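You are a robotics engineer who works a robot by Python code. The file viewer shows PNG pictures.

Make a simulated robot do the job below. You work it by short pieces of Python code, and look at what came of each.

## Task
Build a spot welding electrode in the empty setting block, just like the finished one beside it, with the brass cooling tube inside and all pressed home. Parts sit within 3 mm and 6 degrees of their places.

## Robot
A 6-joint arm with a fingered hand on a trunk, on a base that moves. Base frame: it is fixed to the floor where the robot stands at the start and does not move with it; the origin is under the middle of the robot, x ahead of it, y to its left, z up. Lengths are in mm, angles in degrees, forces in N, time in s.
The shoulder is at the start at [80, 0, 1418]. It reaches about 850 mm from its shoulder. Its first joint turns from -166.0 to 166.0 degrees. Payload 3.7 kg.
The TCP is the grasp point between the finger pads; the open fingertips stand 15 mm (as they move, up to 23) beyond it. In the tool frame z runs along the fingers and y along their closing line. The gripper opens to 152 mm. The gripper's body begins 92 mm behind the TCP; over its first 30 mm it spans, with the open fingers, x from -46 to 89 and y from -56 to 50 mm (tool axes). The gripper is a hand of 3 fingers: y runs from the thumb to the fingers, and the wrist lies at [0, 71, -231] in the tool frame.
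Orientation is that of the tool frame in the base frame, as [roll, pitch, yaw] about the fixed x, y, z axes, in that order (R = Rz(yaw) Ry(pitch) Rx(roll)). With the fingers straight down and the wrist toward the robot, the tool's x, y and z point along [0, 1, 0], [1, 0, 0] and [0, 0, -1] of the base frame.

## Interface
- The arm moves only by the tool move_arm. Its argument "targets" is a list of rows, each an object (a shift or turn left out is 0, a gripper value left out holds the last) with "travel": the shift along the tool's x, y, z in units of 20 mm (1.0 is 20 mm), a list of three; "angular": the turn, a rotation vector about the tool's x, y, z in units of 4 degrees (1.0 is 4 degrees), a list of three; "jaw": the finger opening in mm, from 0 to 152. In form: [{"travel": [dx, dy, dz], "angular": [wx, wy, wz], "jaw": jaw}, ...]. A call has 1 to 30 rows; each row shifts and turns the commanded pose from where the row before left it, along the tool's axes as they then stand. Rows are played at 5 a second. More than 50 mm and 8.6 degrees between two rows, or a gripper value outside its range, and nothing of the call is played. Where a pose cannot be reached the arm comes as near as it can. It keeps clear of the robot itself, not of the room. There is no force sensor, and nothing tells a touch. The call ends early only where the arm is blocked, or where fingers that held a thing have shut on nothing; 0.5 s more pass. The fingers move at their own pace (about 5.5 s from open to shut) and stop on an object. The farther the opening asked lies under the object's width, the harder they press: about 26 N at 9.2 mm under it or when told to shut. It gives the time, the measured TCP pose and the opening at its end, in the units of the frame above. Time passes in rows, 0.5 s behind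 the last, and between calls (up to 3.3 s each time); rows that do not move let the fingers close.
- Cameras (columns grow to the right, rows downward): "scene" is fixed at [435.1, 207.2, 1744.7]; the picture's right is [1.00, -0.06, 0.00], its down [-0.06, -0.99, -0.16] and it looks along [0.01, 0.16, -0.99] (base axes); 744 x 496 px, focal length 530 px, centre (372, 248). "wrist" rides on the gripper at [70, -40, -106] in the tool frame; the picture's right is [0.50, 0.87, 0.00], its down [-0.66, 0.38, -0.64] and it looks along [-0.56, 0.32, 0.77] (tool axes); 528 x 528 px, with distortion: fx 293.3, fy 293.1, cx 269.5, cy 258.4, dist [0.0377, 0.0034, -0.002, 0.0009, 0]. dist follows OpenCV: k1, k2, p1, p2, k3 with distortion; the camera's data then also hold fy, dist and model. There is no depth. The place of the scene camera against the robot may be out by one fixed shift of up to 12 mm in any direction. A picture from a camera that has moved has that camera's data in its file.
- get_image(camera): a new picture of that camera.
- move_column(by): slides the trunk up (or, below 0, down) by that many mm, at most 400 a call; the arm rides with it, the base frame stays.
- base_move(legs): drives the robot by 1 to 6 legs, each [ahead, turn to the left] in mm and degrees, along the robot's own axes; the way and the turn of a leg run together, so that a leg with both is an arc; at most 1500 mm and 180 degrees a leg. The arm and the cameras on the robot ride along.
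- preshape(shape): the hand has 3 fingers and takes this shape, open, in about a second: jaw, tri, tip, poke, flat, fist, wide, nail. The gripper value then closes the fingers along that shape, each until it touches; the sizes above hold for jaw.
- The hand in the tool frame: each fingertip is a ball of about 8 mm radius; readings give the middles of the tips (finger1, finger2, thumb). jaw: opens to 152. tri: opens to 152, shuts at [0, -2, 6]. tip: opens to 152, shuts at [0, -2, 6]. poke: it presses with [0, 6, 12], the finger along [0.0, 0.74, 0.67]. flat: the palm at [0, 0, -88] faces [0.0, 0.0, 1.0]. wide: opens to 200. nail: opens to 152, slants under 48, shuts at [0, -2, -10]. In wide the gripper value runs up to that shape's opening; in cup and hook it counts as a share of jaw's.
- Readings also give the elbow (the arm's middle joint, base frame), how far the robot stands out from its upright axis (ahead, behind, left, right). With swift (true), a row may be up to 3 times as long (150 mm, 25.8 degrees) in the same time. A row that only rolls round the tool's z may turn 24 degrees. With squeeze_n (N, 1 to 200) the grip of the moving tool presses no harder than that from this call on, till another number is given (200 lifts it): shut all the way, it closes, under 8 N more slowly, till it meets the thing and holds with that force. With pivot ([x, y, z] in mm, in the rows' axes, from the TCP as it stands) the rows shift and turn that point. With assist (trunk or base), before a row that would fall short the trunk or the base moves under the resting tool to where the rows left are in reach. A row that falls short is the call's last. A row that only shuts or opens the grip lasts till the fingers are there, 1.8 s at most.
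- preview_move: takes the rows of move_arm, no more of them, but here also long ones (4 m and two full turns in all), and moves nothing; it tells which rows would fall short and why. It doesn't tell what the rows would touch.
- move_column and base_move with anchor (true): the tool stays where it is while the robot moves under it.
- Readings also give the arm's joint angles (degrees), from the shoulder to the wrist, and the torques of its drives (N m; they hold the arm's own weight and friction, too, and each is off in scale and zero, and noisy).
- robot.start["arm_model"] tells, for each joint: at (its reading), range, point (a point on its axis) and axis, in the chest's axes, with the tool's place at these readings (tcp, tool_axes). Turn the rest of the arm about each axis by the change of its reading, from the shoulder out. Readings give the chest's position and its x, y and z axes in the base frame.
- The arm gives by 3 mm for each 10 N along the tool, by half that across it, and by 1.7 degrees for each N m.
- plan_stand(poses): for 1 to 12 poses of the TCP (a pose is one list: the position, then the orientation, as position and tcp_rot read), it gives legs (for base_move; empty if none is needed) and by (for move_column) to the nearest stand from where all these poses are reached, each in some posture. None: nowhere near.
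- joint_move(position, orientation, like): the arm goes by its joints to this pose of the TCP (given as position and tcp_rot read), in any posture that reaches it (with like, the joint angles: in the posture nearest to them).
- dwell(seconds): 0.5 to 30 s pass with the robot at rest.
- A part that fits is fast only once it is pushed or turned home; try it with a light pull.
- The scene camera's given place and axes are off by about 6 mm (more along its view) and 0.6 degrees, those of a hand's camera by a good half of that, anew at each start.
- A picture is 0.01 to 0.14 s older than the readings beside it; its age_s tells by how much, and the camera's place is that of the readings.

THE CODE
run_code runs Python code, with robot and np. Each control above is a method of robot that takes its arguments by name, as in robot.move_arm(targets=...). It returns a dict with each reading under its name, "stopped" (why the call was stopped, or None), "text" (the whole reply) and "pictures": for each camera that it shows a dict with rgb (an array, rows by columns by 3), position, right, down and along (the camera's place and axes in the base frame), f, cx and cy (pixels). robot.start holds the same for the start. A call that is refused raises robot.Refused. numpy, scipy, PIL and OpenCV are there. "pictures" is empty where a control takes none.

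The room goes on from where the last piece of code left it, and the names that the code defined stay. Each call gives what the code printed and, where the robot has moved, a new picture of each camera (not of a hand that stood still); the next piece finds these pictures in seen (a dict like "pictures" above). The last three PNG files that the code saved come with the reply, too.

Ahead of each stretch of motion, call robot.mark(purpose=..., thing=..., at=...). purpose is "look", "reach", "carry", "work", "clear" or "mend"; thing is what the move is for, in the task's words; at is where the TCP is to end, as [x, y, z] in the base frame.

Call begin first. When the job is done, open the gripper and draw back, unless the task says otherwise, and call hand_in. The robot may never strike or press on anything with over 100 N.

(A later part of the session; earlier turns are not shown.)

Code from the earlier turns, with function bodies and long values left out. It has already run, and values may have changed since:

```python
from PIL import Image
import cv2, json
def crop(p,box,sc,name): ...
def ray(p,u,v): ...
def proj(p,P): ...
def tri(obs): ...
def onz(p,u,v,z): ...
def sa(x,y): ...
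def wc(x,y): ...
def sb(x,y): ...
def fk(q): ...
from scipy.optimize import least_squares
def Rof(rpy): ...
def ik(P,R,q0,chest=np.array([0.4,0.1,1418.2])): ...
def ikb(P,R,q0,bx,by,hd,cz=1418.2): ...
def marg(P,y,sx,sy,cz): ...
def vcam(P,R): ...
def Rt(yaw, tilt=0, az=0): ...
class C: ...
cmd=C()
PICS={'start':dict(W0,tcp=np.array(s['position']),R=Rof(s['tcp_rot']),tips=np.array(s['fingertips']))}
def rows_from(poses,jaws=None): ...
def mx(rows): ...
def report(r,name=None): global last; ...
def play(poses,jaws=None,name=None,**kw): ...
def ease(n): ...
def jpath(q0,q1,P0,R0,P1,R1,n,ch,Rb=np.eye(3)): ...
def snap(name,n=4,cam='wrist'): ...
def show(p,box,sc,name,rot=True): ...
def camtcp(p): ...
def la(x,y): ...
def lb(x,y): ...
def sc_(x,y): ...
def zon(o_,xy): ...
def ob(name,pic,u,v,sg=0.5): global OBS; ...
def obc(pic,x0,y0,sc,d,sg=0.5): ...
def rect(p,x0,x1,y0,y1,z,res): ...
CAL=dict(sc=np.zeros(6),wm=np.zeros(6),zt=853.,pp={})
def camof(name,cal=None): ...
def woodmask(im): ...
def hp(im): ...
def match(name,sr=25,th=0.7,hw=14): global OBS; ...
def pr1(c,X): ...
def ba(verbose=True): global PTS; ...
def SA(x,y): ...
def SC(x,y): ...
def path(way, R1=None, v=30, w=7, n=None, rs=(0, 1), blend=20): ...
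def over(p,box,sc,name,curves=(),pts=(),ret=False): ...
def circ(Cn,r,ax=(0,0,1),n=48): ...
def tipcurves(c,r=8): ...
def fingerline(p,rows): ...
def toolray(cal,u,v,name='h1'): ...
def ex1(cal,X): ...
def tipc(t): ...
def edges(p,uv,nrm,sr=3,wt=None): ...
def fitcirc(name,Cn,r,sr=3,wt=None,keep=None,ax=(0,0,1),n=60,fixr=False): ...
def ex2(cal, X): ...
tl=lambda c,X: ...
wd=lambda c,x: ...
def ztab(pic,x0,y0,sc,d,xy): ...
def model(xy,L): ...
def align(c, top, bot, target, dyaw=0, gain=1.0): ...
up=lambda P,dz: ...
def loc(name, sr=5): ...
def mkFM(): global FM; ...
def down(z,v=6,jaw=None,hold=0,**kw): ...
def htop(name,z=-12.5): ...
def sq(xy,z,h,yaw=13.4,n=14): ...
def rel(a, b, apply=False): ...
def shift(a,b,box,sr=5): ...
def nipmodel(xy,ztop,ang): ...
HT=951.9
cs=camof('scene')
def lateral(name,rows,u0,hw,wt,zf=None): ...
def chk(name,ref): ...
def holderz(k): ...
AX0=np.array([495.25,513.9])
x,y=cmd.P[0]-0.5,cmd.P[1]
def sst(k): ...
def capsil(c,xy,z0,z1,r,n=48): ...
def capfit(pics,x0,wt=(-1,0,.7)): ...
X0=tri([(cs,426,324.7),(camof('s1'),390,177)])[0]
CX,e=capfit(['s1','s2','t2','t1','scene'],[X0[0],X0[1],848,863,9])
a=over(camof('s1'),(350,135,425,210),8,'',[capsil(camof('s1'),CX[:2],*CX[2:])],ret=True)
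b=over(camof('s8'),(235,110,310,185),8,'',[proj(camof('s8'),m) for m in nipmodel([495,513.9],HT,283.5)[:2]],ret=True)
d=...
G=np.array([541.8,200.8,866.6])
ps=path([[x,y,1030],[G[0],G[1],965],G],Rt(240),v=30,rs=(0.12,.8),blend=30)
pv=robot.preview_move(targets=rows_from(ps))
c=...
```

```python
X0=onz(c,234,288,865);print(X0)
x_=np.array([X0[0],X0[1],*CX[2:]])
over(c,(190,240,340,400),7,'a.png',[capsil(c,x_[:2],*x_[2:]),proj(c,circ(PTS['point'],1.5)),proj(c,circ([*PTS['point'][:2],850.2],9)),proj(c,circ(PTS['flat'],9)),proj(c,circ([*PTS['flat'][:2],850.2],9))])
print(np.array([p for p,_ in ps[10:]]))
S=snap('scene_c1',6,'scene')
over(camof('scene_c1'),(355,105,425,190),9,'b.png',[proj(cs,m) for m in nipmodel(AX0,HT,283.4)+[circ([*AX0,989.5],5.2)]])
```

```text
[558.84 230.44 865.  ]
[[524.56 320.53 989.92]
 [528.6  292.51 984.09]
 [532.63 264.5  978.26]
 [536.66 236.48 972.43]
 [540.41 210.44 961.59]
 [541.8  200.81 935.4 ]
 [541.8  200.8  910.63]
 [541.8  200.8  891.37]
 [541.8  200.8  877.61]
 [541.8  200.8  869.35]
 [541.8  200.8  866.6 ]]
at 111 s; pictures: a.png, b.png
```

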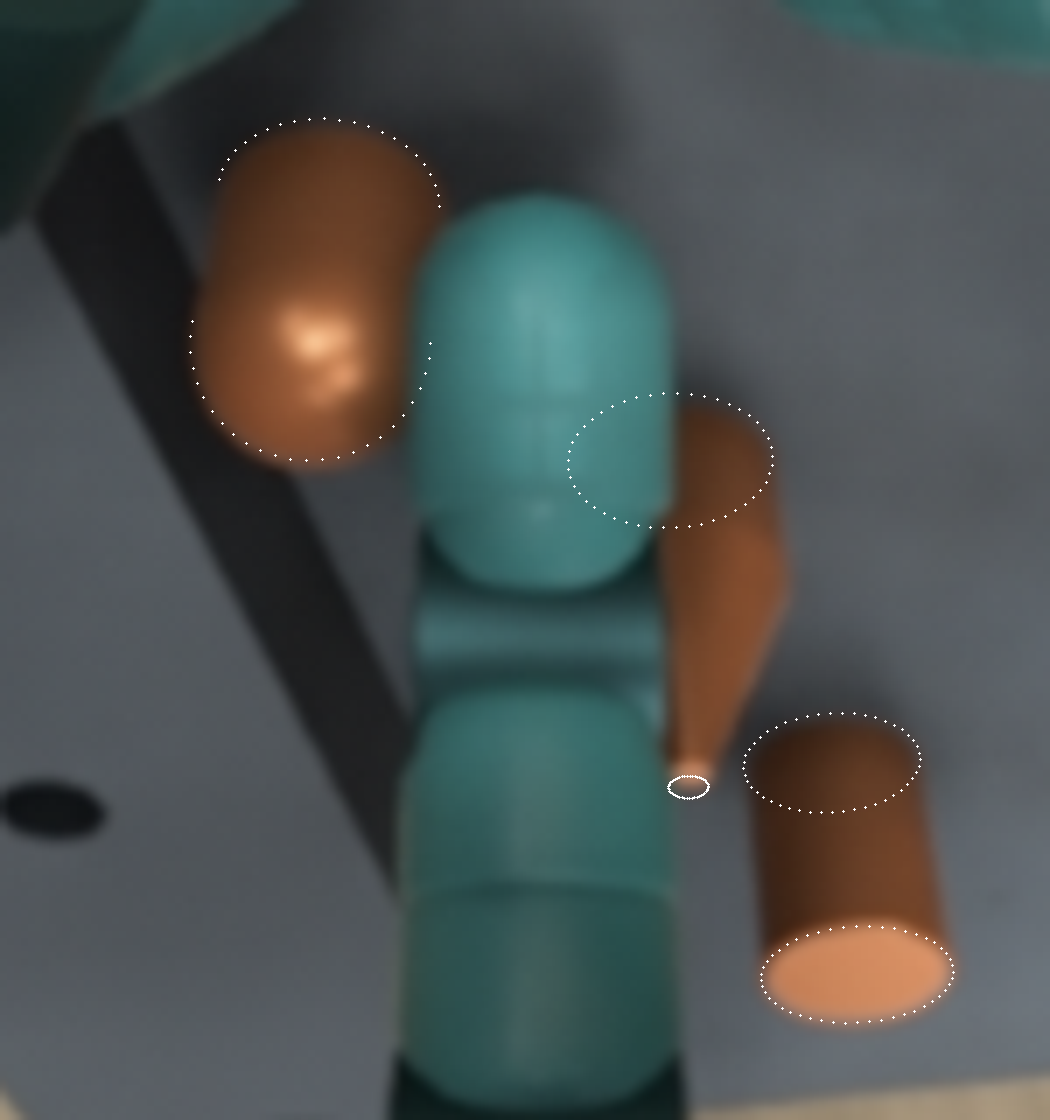

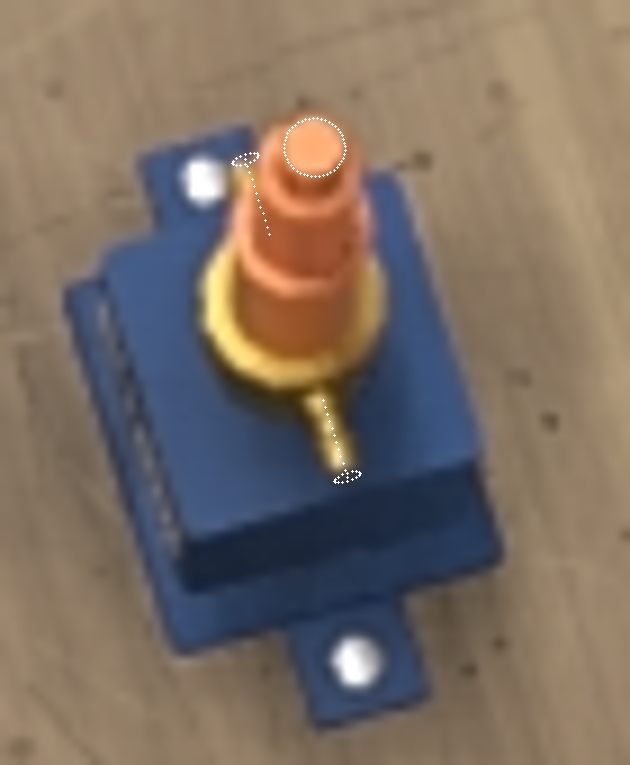

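```python
nW=np.array([np.cos(np.radians(13.5)),np.sin(np.radians(13.5)),0]);tW=np.array([-nW[1],nW[0],0])
def pa(x,y): return 190+x/7-.5,240+y/7-.5
def edgeline(k,pts,wt,sr=2.5):
    pts=np.array(pts);d=pts[-1]-pts[0];n=np.array([d[1],-d[0]])/np.linalg.norm(d);return edges(camof(k),pts,np.tile(n,(len(pts),1)),sr,wt)[0]
bot=edgeline('c1',[pa(150,180),pa(185,250),pa(320,530),pa(360,610),pa(395,685)],(1,1,1))
top=edgeline('c1',[pa(60,260),pa(130,390),pa(210,540),pa(290,690),pa(370,840)],(-1,-1,-1))
print('bottom',[round(onz(c,*e,850.2)@nW,2) for e in bot]);print('top',[[round(onz(c,*e,z)@nW,2) for e in top] for z in(868.5,870.4)])
x_=np.array([X0[0],X0[1]+.6,*CX[2:]])
for it in range(2):
    uv=capsil(c,x_[:2],*x_[2:]);tg=np.roll(uv,-1,0)-np.roll(uv,1,0);nr=np.c_[tg[:,1],-tg[:,0]];nr/=np.linalg.norm(nr,axis=1)[:,None];nr*=np.sign(((uv-uv.mean(0))*nr).sum(1))[:,None]
    ok=uv[:,0]<247;E=edges(c,uv[ok],nr[ok],2,(-1,0,.7))[0]
    f=lambda x:np.array([cv2.pointPolygonTest(capsil(c,x[:2],CX[2],x[2],x[3],n=90).astype(np.float32),(float(e[0]),float(e[1])),True) for e in E])
    rr=least_squares(f,x_[[0,1,3,4]],loss='cauchy',f_scale=.3,jac=lambda x:np.array([(f(x+.05*e)-f(x-.05*e))/.1 for e in np.eye(4)]).T);x_[[0,1,3,4]]=rr.x
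print(x_,np.median(np.abs(rr.fun)));CAP=np.array([x_[0],x_[1],0]);print('cap along normal',CAP@nW,'tips',[wd(c,t) for t in c['tips']])
```

```text
bottom [np.float64(609.93), np.float64(609.89), np.float64(610.15), np.float64(610.18), np.float64(610.38)]
top [[np.float64(610.5), np.float64(610.56), np.float64(610.65), np.float64(610.73), np.float64(610.94)], [np.float64(609.46), np.float64(609.52), np.float64(609.61), np.float64(609.69), np.float64(609.89)]]
[558.65 231.2  850.24 865.1    8.69] 0.03816282137220403
cap along normal 597.1840601177333 tips [array([521.75, 190.16, 860.94]), array([542.86, 225.77, 861.58]), array([562.  , 189.59, 860.67])]
at 111 s; pictures: none, as the robot has not moved
```

```python
A=CAP-12.5*nW-[0.17,0.75,0]
robot.mark(purpose="mend",thing="dome cap: move it away from the tray's step",at=[float(A[0]),float(A[1]),869])
P0=cmd.P.copy()
r=play(path([[P0[0]-1.5,P0[1]-.5,899],[A[0],A[1],896]],Rt(223.5),v=8,rs=(.4,1),blend=8),None)
w=snap('c2');c=rel('c1','c2',True);print(tl(c,CAP+[0,0,865]),[(wd(c,t)-CAP)@np.c_[nW,tW,[0,0,1]] for t in c['tips']])
over(c,(160,140,360,330),5,'a.png',[capsil(c,x_[:2],*x_[2:])])
```

```text
t 113.7 stopped None pos [544.8 228.6 895.7] rot [179.9, 0.0, -136.2] meas-cmd [-1.52  1.07 -0.3 ] [0.07 0.07 0.3 ] w 31.7
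   q [80.5, 26.6, 0.0, 69.9, -29.7, -69.2, -129.9] tau [2.12, 14.45, 3.55, 6.8, -0.64, 0.58, -0.37] chest [35.5, 200.6, 1422.3] tips [[20.0, 11.8, 6.4], [-21.4, 11.4, 5.8], [0.3, -23.3, 6.8]]
c1 -> c2 24 res 0.08 dP [ 4.23 26.84 28.67] dcmd [ 4.52 26.73 29.4 ] P-cmd [-0.12  0.86  0.06] rot [-0.01 -0.02  0.2 ]
[-10.93  -6.55  31.07] [array([-35.97,   0.31, 889.66]), array([  0.01,  20.79, 890.26]), array([ -1.29, -20.12, 889.27])]
at 114 s; pictures: scene, wrist, a.png
```

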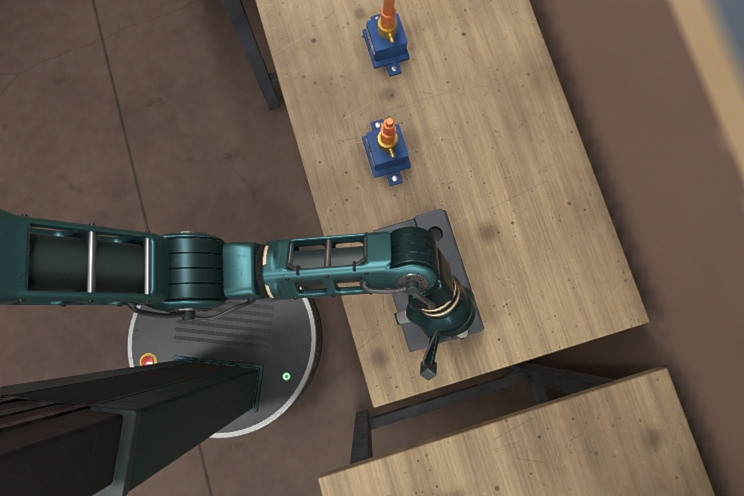

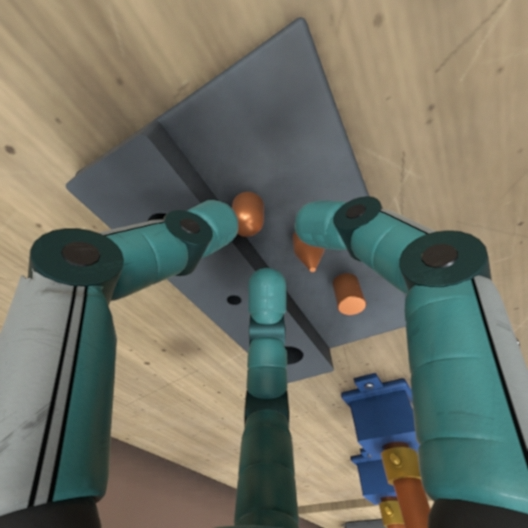

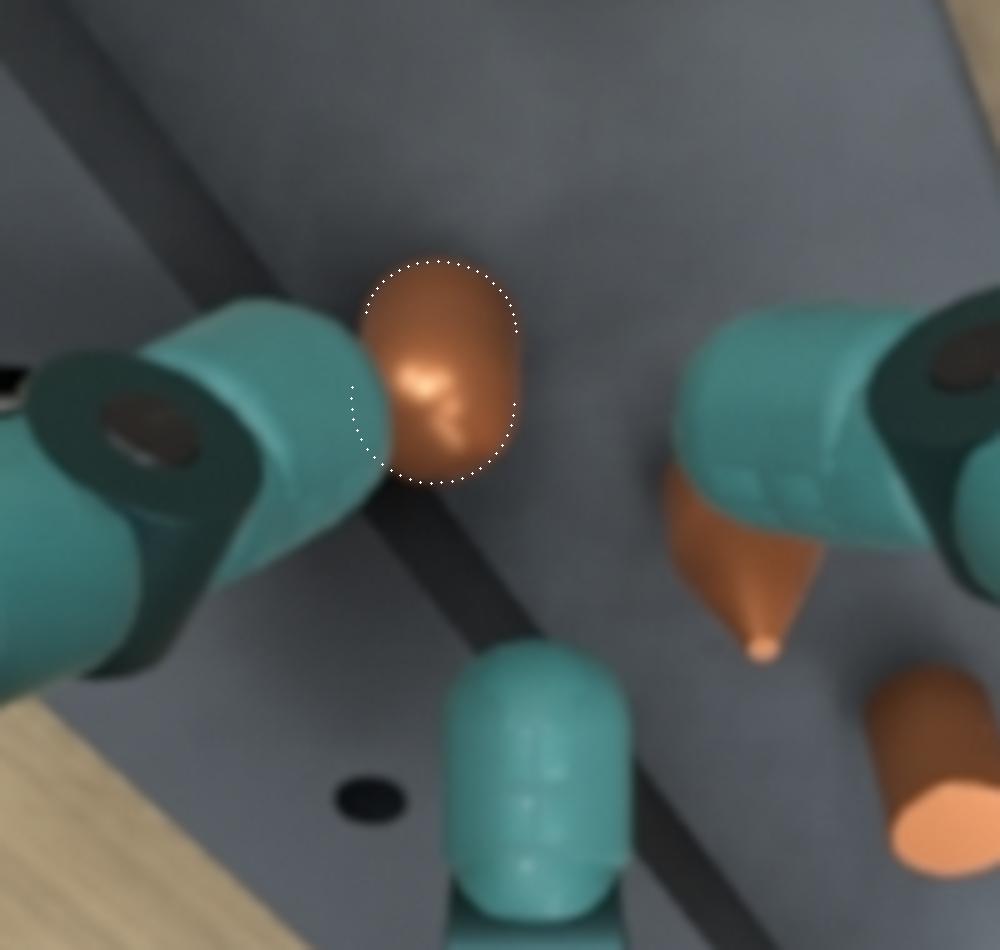

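```python
r=down(868.5,5,35)
w=snap('c3');c=rel('c2','c3',True);print(tl(c,CAP+[0,0,865]),[(wd(c,t)-CAP)@np.c_[nW,tW,[0,0,1]] for t in c['tips']])
over(c,(160,160,360,350),5,'a.png',[capsil(c,x_[:2],*x_[2:])])
```

```text
t 115.4 stopped None pos [545.2 228.4 869. ] rot [179.9, 0.0, -136.2] meas-cmd [-1.12  0.87  0.5 ] [0.07 0.07 0.3 ] w 35.5
   q [80.6, 27.0, 0.0, 63.3, -31.0, -63.8, -126.6] tau [1.32, 15.19, 3.79, 5.01, -0.68, 0.6, -0.22] chest [35.5, 200.6, 1422.3] tips [[22.1, 12.9, 6.9], [-22.9, 13.2, 6.2], [-0.7, -26.2, 6.1]]
c2 -> c3 53 res 0.08 dP [ -0.84  -0.56 -27.46] dcmd [  0.    0.  -27.5] P-cmd [-0.95  0.31  0.1 ] rot [-0.05  0.04  0.25]
[-11.92  -6.75   3.59] [array([-39.29,  -0.17, 861.72]), array([ -0.57,  22.77, 862.37]), array([  0.11, -22.45, 862.51])]
at 115 s; pictures: scene, wrist, a.png
```

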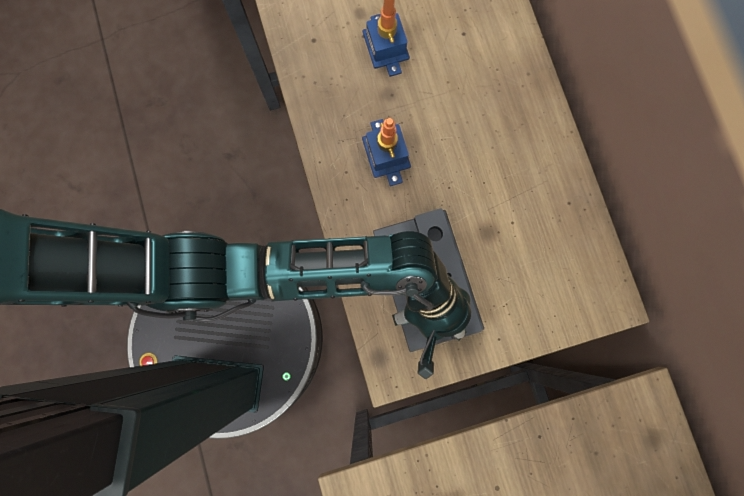

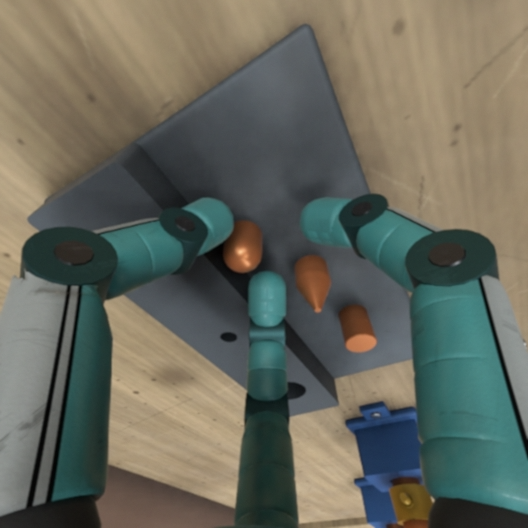

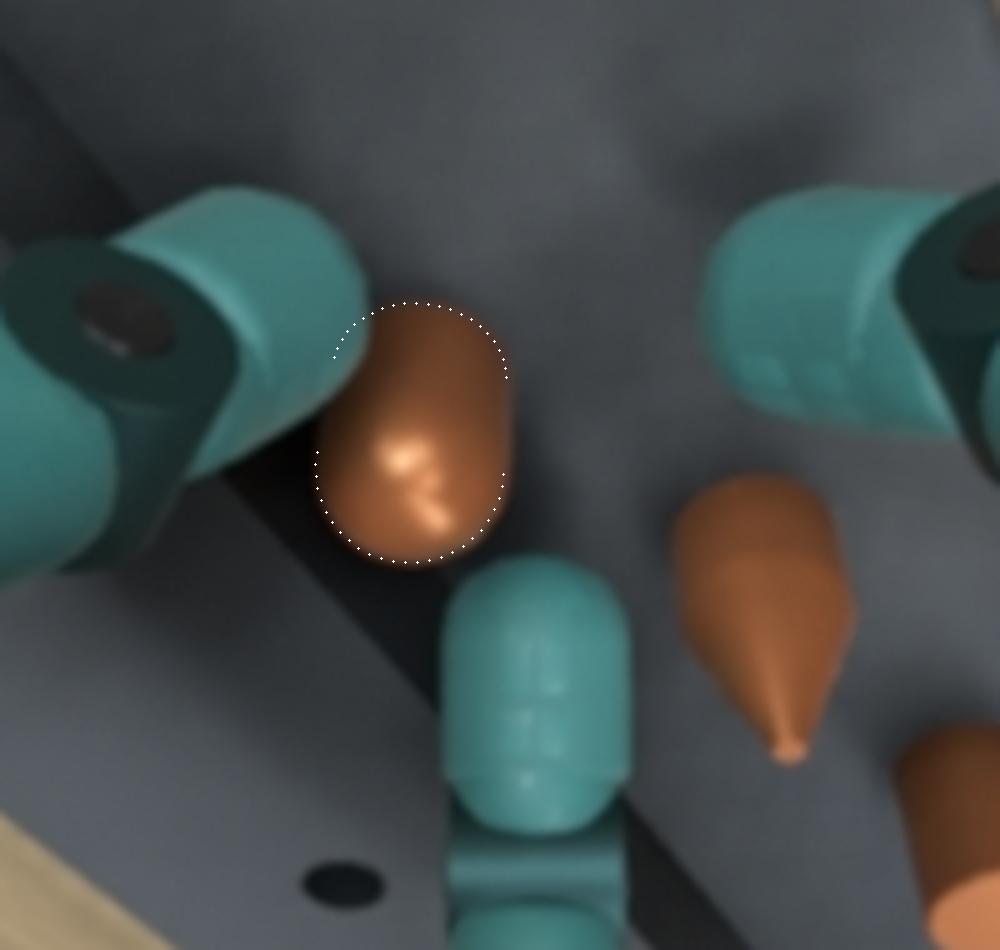

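```python
P0=cmd.P.copy()
r=play([(P0+nW*d,cmd.R) for d in(1.2,2.5,3.5,3.5)],[27,None,None,19])
w=snap('c4');c=rel('c3','c4',True);print(tl(c,CAP+[0,0,865]),[(wd(c,t)-CAP)@np.c_[nW,tW,[0,0,1]] for t in c['tips']])
over(c,(160,160,360,350),5,'a.png',[capsil(c,x_[:2],*x_[2:])])
```

```text
t 116.8 stopped None pos [549.  228.6 870.3] rot [-180.0, 0.2, -136.4] meas-cmd [-0.73  0.26  1.8 ] [ 0.14 -0.14  0.1 ] w 22.8
   q [80.5, 27.7, 0.0, 62.3, -31.1, -63.4, -126.2] tau [1.88, 12.7, 3.45, 4.59, -0.48, 0.18, -0.41] chest [34.2, 201.5, 1422.1] tips [[-9.3, -5.3, -12.1], [-12.0, 6.6, 3.6], [-0.3, -13.7, 2.2]]
c3 -> c4 107 res 0.14 dP [4.05 0.67 1.21] dcmd [3.4  0.82 0.  ] P-cmd [-0.31  0.16  1.31] rot [-0.02 -0.13  0.27]
[-8.52 -4.44  4.83] [array([  1.08,  -0.34, 881.93]), array([ -2.56,  11.29, 866.22]), array([ -2.43, -12.14, 867.64])]
at 117 s; pictures: scene, wrist, a.png
```

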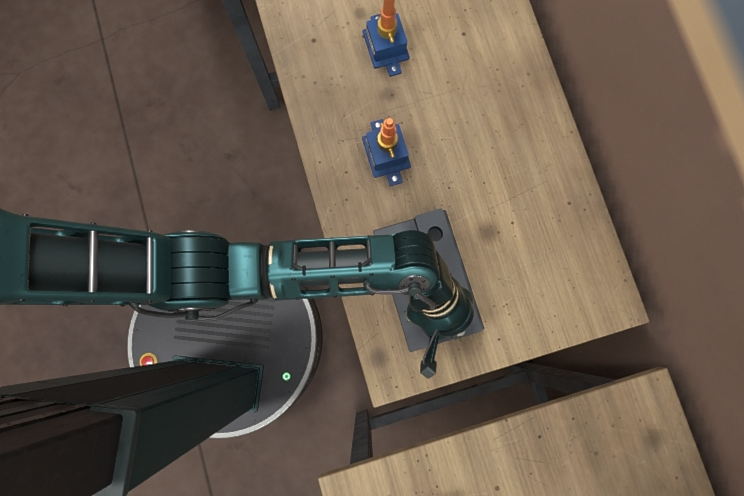

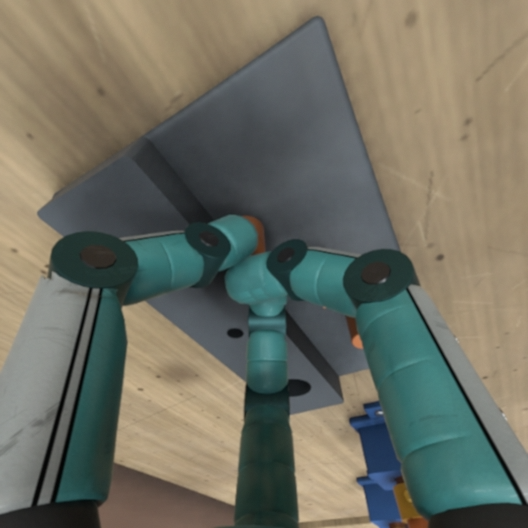

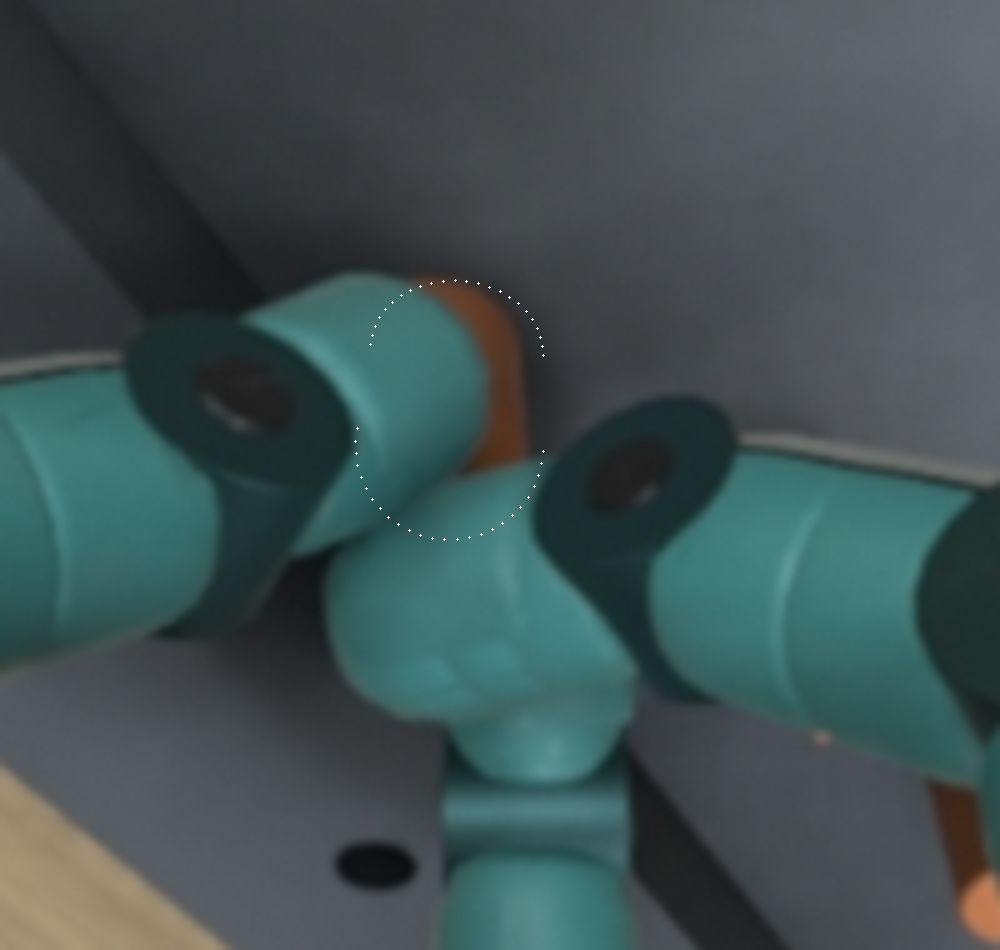

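```python
P0=cmd.P.copy()
r=play([(up(P0,d),cmd.R) for d in(1.5,3.2)])
w=snap('c5');c=rel('c3','c5',True);print([(wd(c,t)-CAP)@np.c_[nW,tW,[0,0,1]] for t in c['tips']])
Image.fromarray(np.hstack([over(camof(k),(200,190,310,330),7,'',[capsil(camof(k),x_[:2],*x_[2:])],ret=True) for k in('c4','c5')])).save('a.png')
```

```text
t 117.7 stopped None pos [548.9 227.8 872.5] rot [180.0, 0.0, -136.4] meas-cmd [-0.83 -0.54  0.8 ] [-0.   0.   0.1] w 22.2
   q [80.6, 27.7, 0.0, 62.6, -31.0, -63.8, -126.6] tau [1.42, 15.44, 2.98, 5.9, -0.67, 0.31, -0.31] chest [34.8, 200.8, 1422.4] tips [[8.6, 5.3, 3.4], [-12.0, 6.6, 3.6], [0.4, -16.3, 4.1]]
c3 -> c5 111 res 0.1 dP [3.91 0.18 2.47] dcmd [3.4  0.82 3.2 ] P-cmd [-0.44 -0.33 -0.62] rot [-0.03  0.    0.25]
[array([-19.95,  -0.67, 867.68]), array([ -2.81,  10.84, 867.47]), array([ -1.98, -15.19, 866.98])]
at 118 s; pictures: scene, wrist, a.png
```

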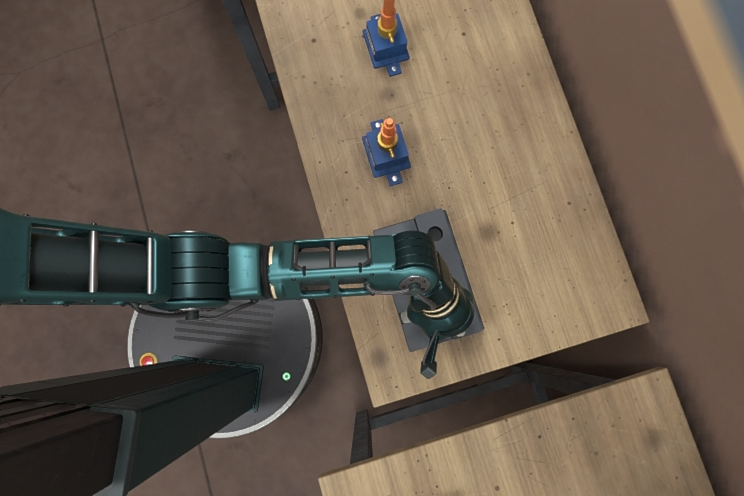

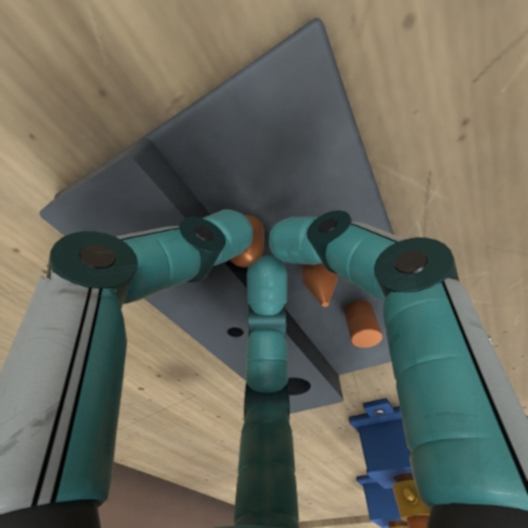

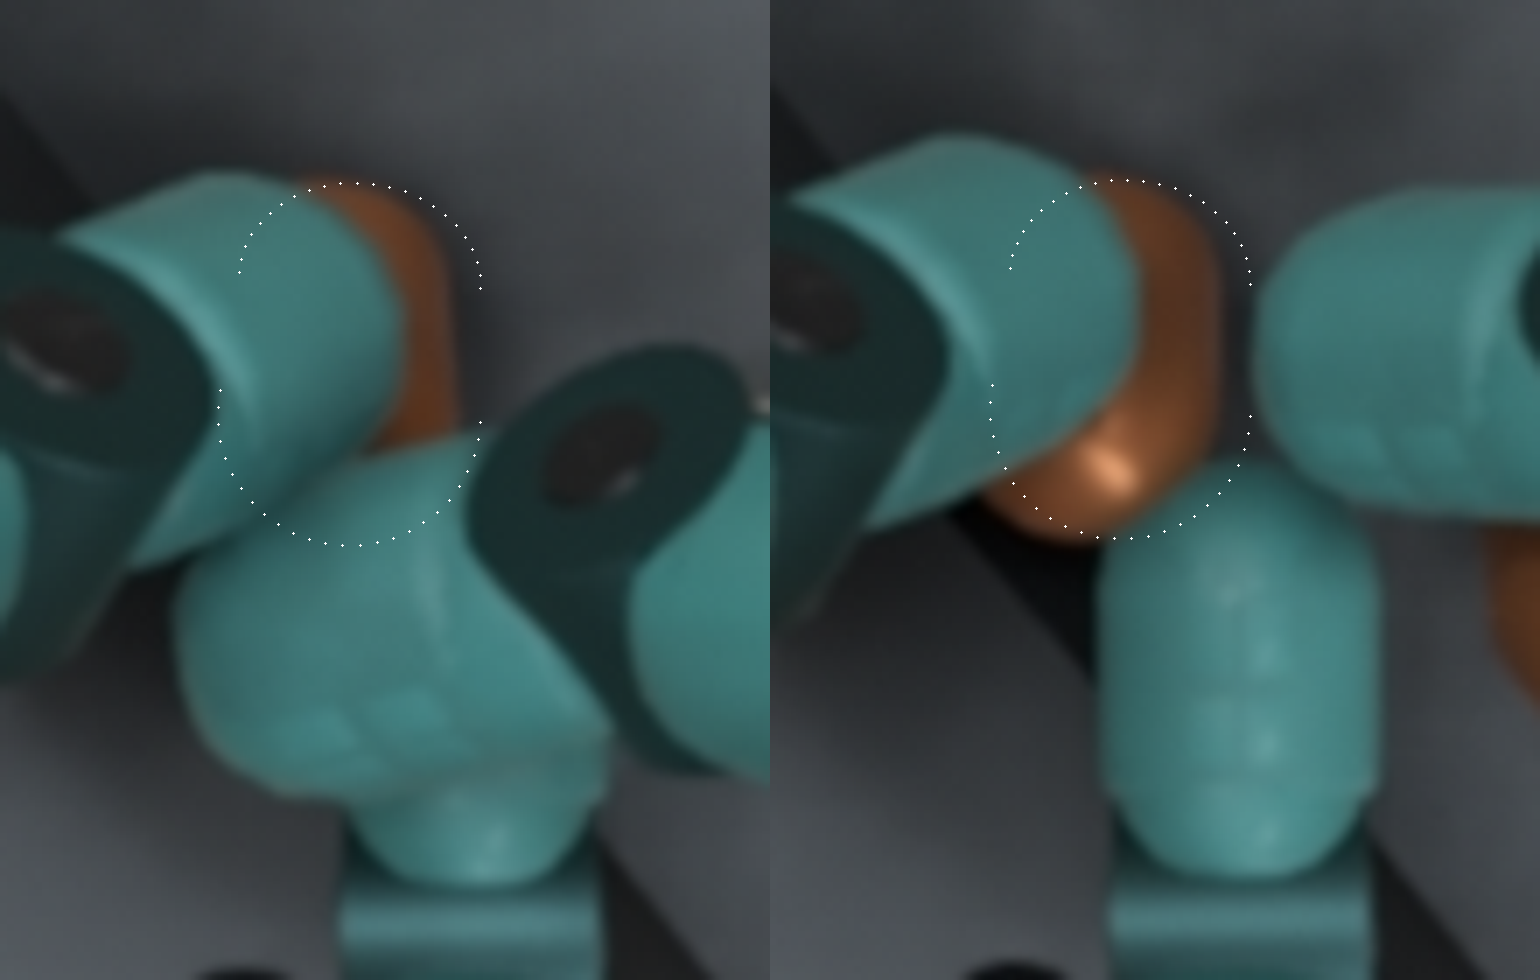

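```python
w=snap('c6');CAL['pp']['c6']=CAL['pp']['c5'].copy();c=camof('c6')
print(np.abs(w['rgb'].astype(float)-PICS['c5']['rgb'])[200:300,200:330].mean(),w['position'],PICS['c5']['position'])
ims=[]
for dx,dy,dz in((1.0,-2.0,0),(1.0,-2.2,1.5)):
    xy=CAP+nW*dx+tW*dy;ims.append(over(c,(210,200,300,290),9,'',[capsil(c,xy[:2],850.24+dz,865.1+dz,8.7)],ret=True))
Image.fromarray(np.hstack(ims)).save('a.png')
```

```text
2.902820512820513 [526.1 150.2 977.4] [526.1 150.2 977.4]
at 118 s; pictures: a.png
```

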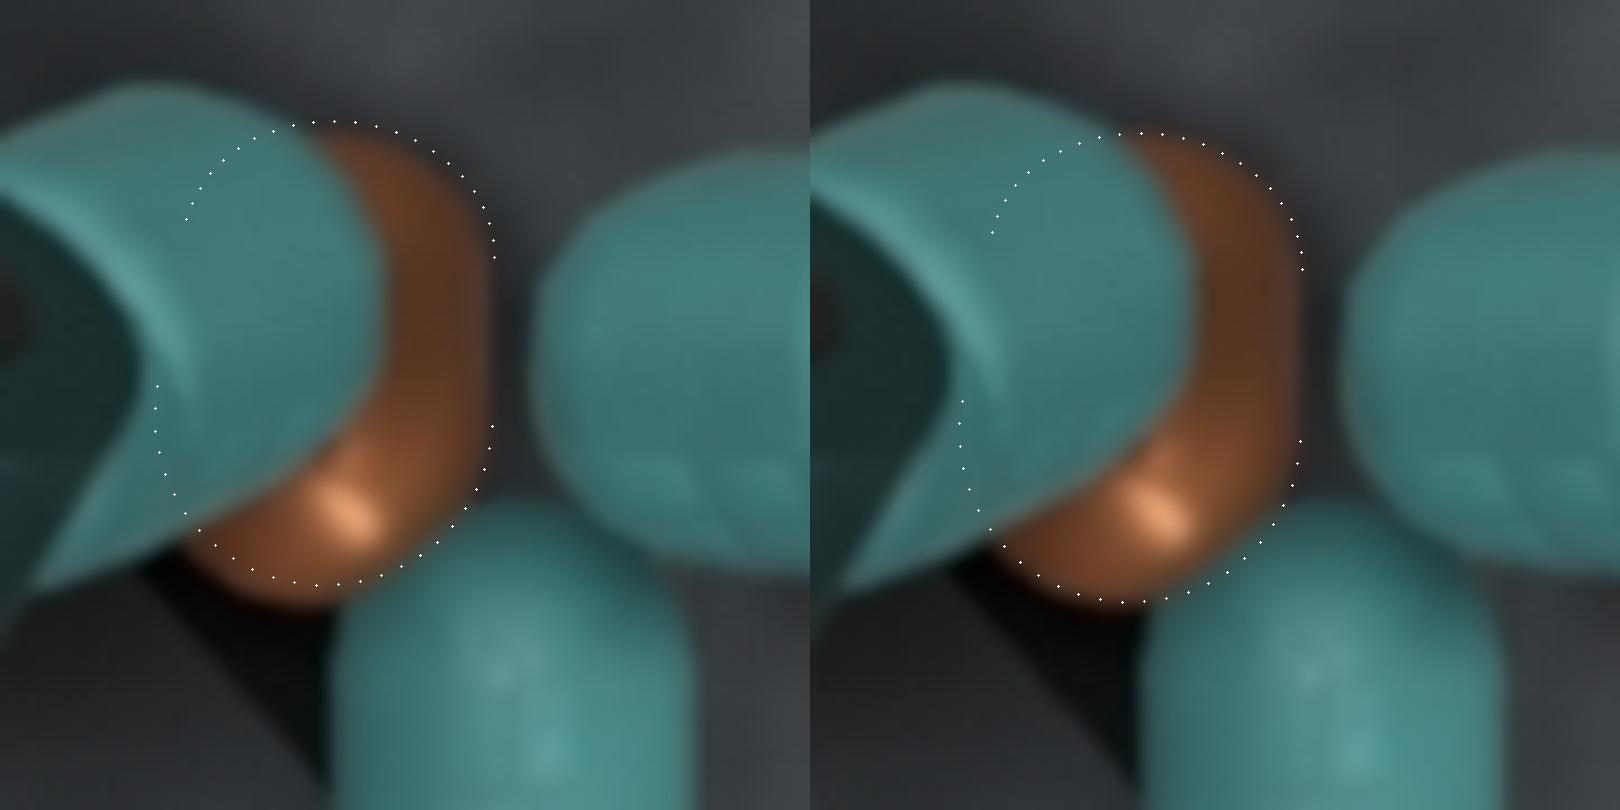

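```python
P0=cmd.P.copy();B=P0-17*nW-8*tW
robot.mark(purpose="mend",thing="dome cap: set it out in the open on the tray",at=[float(B[0]),float(B[1]),869.5])
r=play(path([B],v=5))
w=snap('c7');c=rel('c3','c7',True);print([(wd(c,t)-CAP)@np.c_[nW,tW,[0,0,1]] for t in c['tips']])
xy=CAP+nW*1.3-tW*2.2+c['P']-camof('c5')['P'];print(xy)
Image.fromarray(np.hstack([over(camof('c6'),(210,200,300,290),9,'',ret=True),over(c,(210,200,300,290),9,'',[capsil(c,xy[:2],851.7+xy[2],866.6+xy[2],8.7)],ret=True)])).save('a.png')
```

```text
t 119.4 stopped None pos [533.  215.7 872.4] rot [180.0, 0.0, -136.4] meas-cmd [-2.06 -0.9   0.7 ] [-0.  -0.   0.1] w 18.2
   q [82.0, 24.7, 0.0, 67.8, -29.8, -65.0, -129.2] tau [1.98, 14.86, 2.72, 5.78, -0.7, 0.54, -0.31] chest [34.9, 201.0, 1422.4] tips [[15.1, 8.4, 5.8], [-14.8, 9.6, 7.2], [0.1, -17.8, 6.7]]
c3 -> c7 96 res 0.11 dP [-10.64 -10.95   2.89] dcmd [-11.26 -10.93   3.2 ] P-cmd [-0.33  0.29 -0.21] rot [-0.01 -0.02  0.22]
[array([-43.87,  -8.68, 865.68]), array([-18.64,   7.41, 864.29]), array([-17.72, -23.77, 864.8 ])]
[545.87 218.23   0.41]
at 119 s; pictures: scene, wrist, a.png
```

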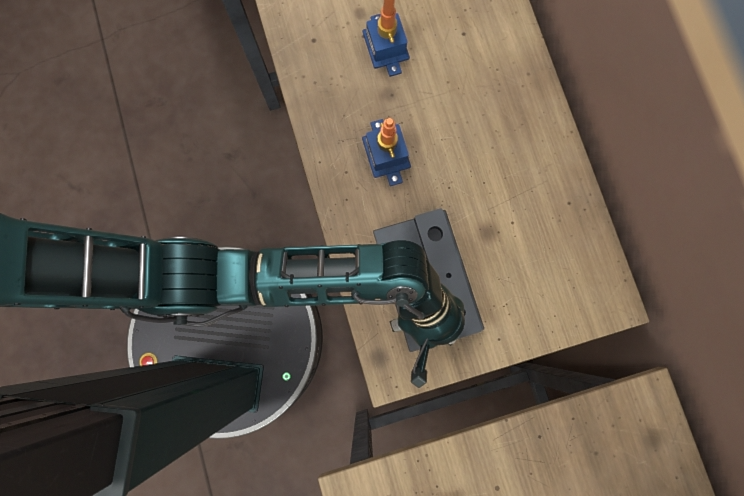

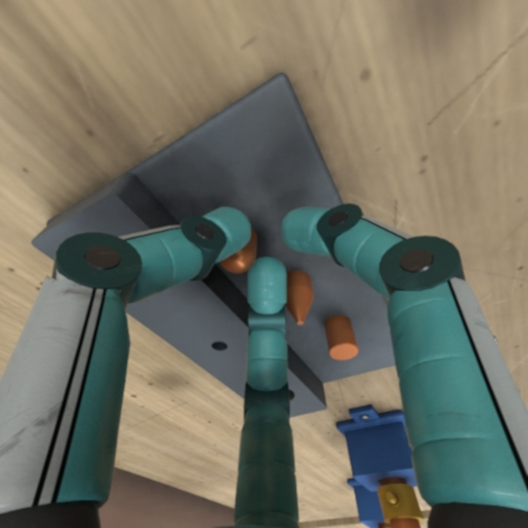

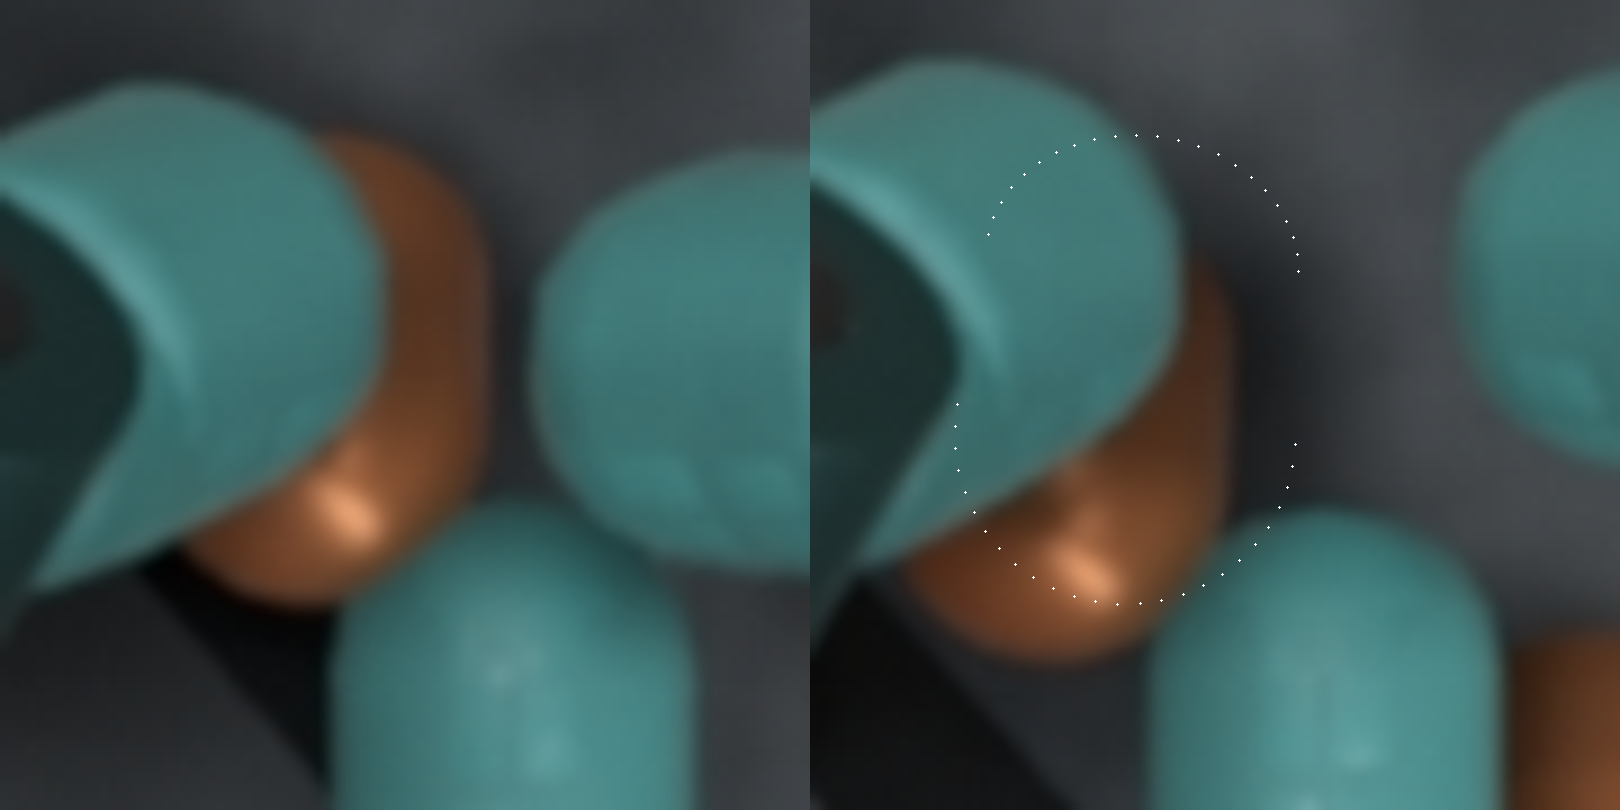

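```python
def capxy(k,xy,okf,z0=850.24,sr=3):
    c=camof(k);xy=np.array(xy[:2],float)
    for it in range(3):
        uv=capsil(c,xy,z0,z0+14.86,8.75);tg=np.roll(uv,-1,0)-np.roll(uv,1,0);nr=np.c_[tg[:,1],-tg[:,0]];nr/=np.linalg.norm(nr,axis=1)[:,None];nr*=np.sign(((uv-uv.mean(0))*nr).sum(1))[:,None]
        ok=okf(uv[:,0],uv[:,1]);E=edges(c,uv[ok],nr[ok],sr if it<2 else 1.5,(-1,0,.7))[0]
        f=lambda x:np.array([cv2.pointPolygonTest(capsil(c,x,z0,z0+14.86,8.75,n=90).astype(np.float32),(float(e[0]),float(e[1])),True) for e in E])
        rr=least_squares(f,xy,loss='cauchy',f_scale=.3,jac=lambda x:np.array([(f(x+.05*e)-f(x-.05*e))/.1 for e in np.eye(2)]).T);xy=rr.x
    print('cap',xy,'n',len(E),'res',np.median(np.abs(rr.fun)).round(2));return np.array([*xy,0])
CAP2=capxy('c7',onz(c,237.5,255.5,865.1),lambda u,v:((v>263)&(u<247))|((u>254)&(v<258)&(v>228)))
print('to step',610.1-CAP2@nW,[(wd(c,t)-CAP2)@np.c_[nW,tW,[0,0,1]] for t in c['tips']])
over(c,(200,200,370,370),6,'a.png',[capsil(c,CAP2,850.24,865.1,8.75),proj(c,circ(PTS['point'],1.5)),proj(c,circ(PTS['flat'],9))])
```

```text
cap [551.33 222.45] n 18 res 0.15
to step 22.069534795753043 [array([-34.72,  -1.88, 865.68]), array([ -9.48,  14.2 , 864.29]), array([ -8.57, -16.97, 864.8 ])]
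at 119 s; pictures: a.png
```

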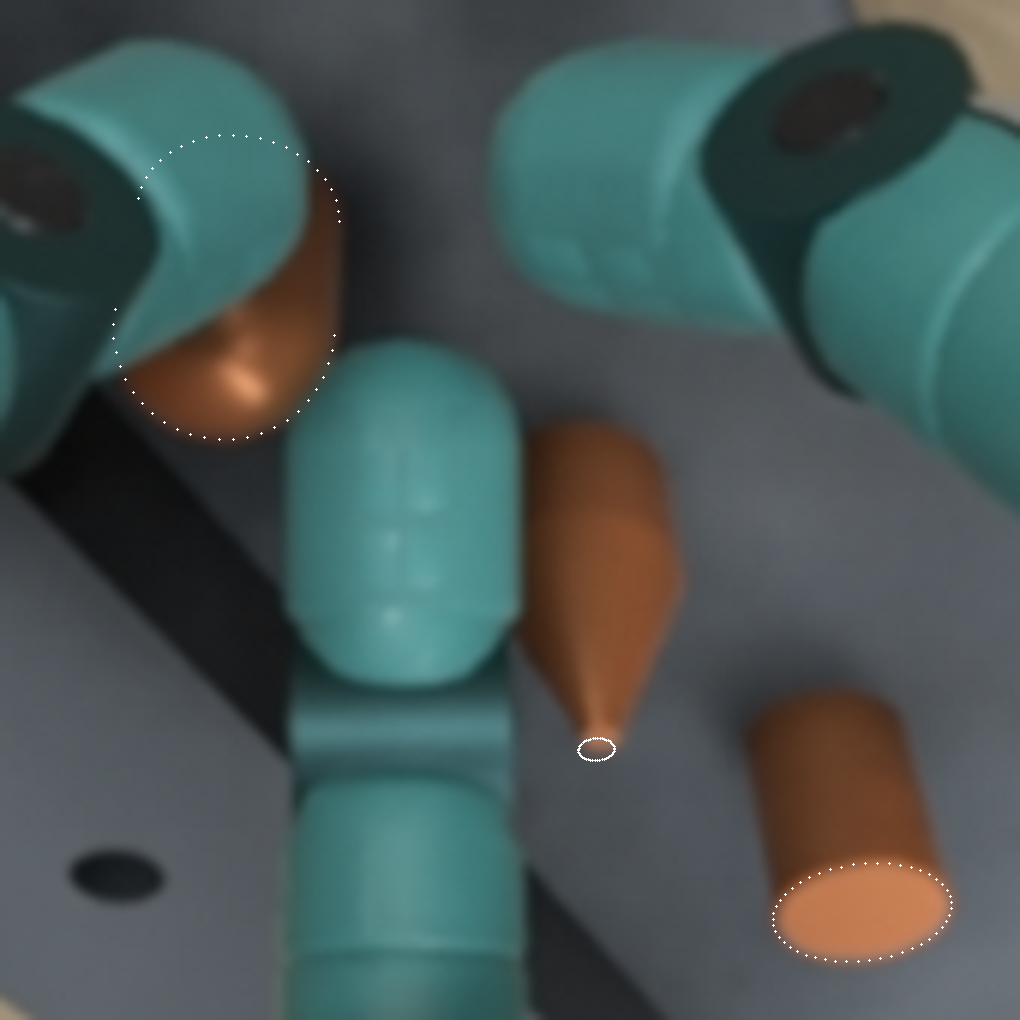

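```python
off=c['P']-cmd.P
G=CAP2+[0,0,866.2]-c['Rtool']@np.array([-.3,.4,0])-off
robot.mark(purpose="reach",thing="dome cap",at=G.tolist())
P0=cmd.P.copy();P1=P0+tW*((G-P0)@tW)
ps=[(P1,cmd.R),(P1,cmd.R)];js=[None,32]
for t in ease(6): ps.append((P1+(G-3*nW-P1)*t,cmd.R));js.append(None)
ps+=[(G-3*nW,cmd.R),(G-1.5*nW,cmd.R),(G,cmd.R)];js+=[25,None,None]
r=play(ps,js)
w=snap('c8');c=rel('c3','c8',True)
CAP3=capxy('c8',CAP2,lambda u,v:(v<222)|(v>250))
print(tl(c,CAP3+[0,0,850.24]),[(wd(c,t)-CAP3)@np.c_[nW,tW,[0,0,1]] for t in c['tips']])
over(c,(215,180,325,300),7,'a.png',[capsil(c,CAP3,850.24,865.1,8.75)])
```

```text
t 122.9 stopped None pos [549.1 220.5 867. ] rot [180.0, 0.0, -136.4] meas-cmd [-2.62 -1.17  0.59] [-0.  -0.   0.1] w 23.2
   q [81.4, 28.2, 0.0, 60.6, -31.0, -62.1, -126.5] tau [1.72, 15.03, 3.22, 6.61, -0.48, 0.74, -0.22] chest [34.8, 200.8, 1422.4] tips [[18.1, 10.0, 6.0], [-16.7, 10.0, 6.1], [-0.4, -20.6, 6.3]]
c3 -> c8 110 res 0.14 dP [ 5.3  -6.7  -2.65] dcmd [ 5.4  -5.86 -2.09] P-cmd [-1.06 -0.54 -0.46] rot [-0.02  0.06  0.27]
cap [551.52 222.38] n 39 res 0.14
[-1.5   0.3  15.71] [array([-21.8 ,  -1.5 , 859.97]), array([  8.25,  16.04, 859.84]), array([  9.6 , -18.61, 859.64])]
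at 123 s; pictures: scene, wrist, a.png
```

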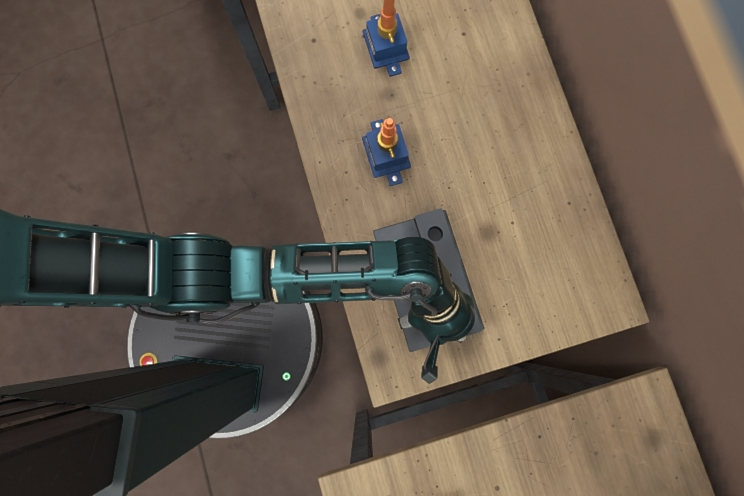

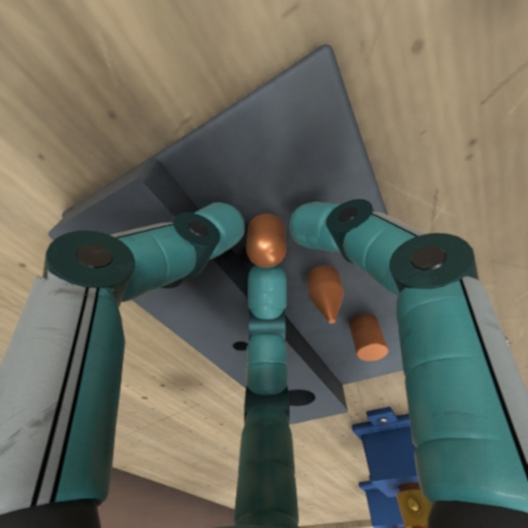

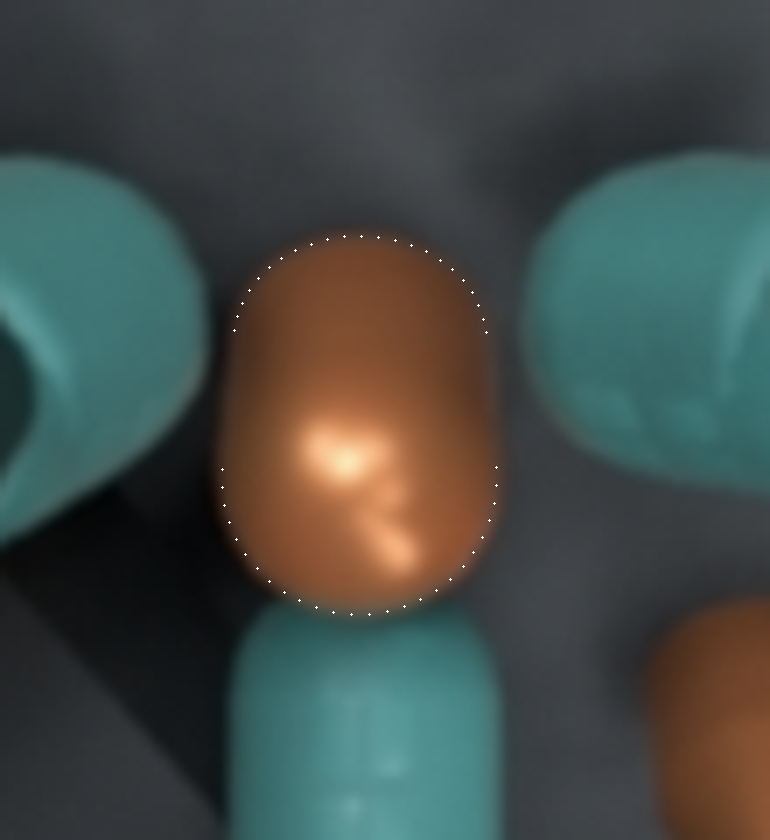

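```python
d=c['Rtool']@np.array([-1.1,-0.1,0]);G=cmd.P+[d[0],d[1],0]
r=play([(G,cmd.R)]*3,[None,None,0])
w=snap('c9');c=rel('c8','c9',True);print(tipc(r['fingertips']),tl(c,CAP3+[0,0,850.24]))
over(c,(215,180,325,300),7,'a.png',[capsil(c,CAP3,850.24,865.1,8.75)])
```

```text
t 124.4 stopped None pos [550.8 222.6 866.2] rot [180.0, 0.0, -136.4] meas-cmd [-1.79  0.24 -0.21] [-0.  -0.   0.1] w 13.3
   q [81.3, 28.4, 0.0, 60.2, -31.1, -62.0, -126.3] tau [1.87, 14.95, 2.73, 5.58, -0.77, 0.61, -0.31] chest [35.0, 201.1, 1422.4] tips [[11.7, 6.5, 5.9], [-12.0, 6.8, 6.5], [-0.6, -13.8, 4.8]]
c8 -> c9 128 res 0.1 dP [1.12 1.43 0.1 ] dcmd [0.86 0.69 0.  ] P-cmd [-0.8   0.21 -0.36] rot [0.01 0.   0.27]
(array([-0.24, -0.14]), np.float64(13.660654798485771)) [ 0.32  0.05 15.81]
at 124 s; pictures: scene, wrist, a.png
```

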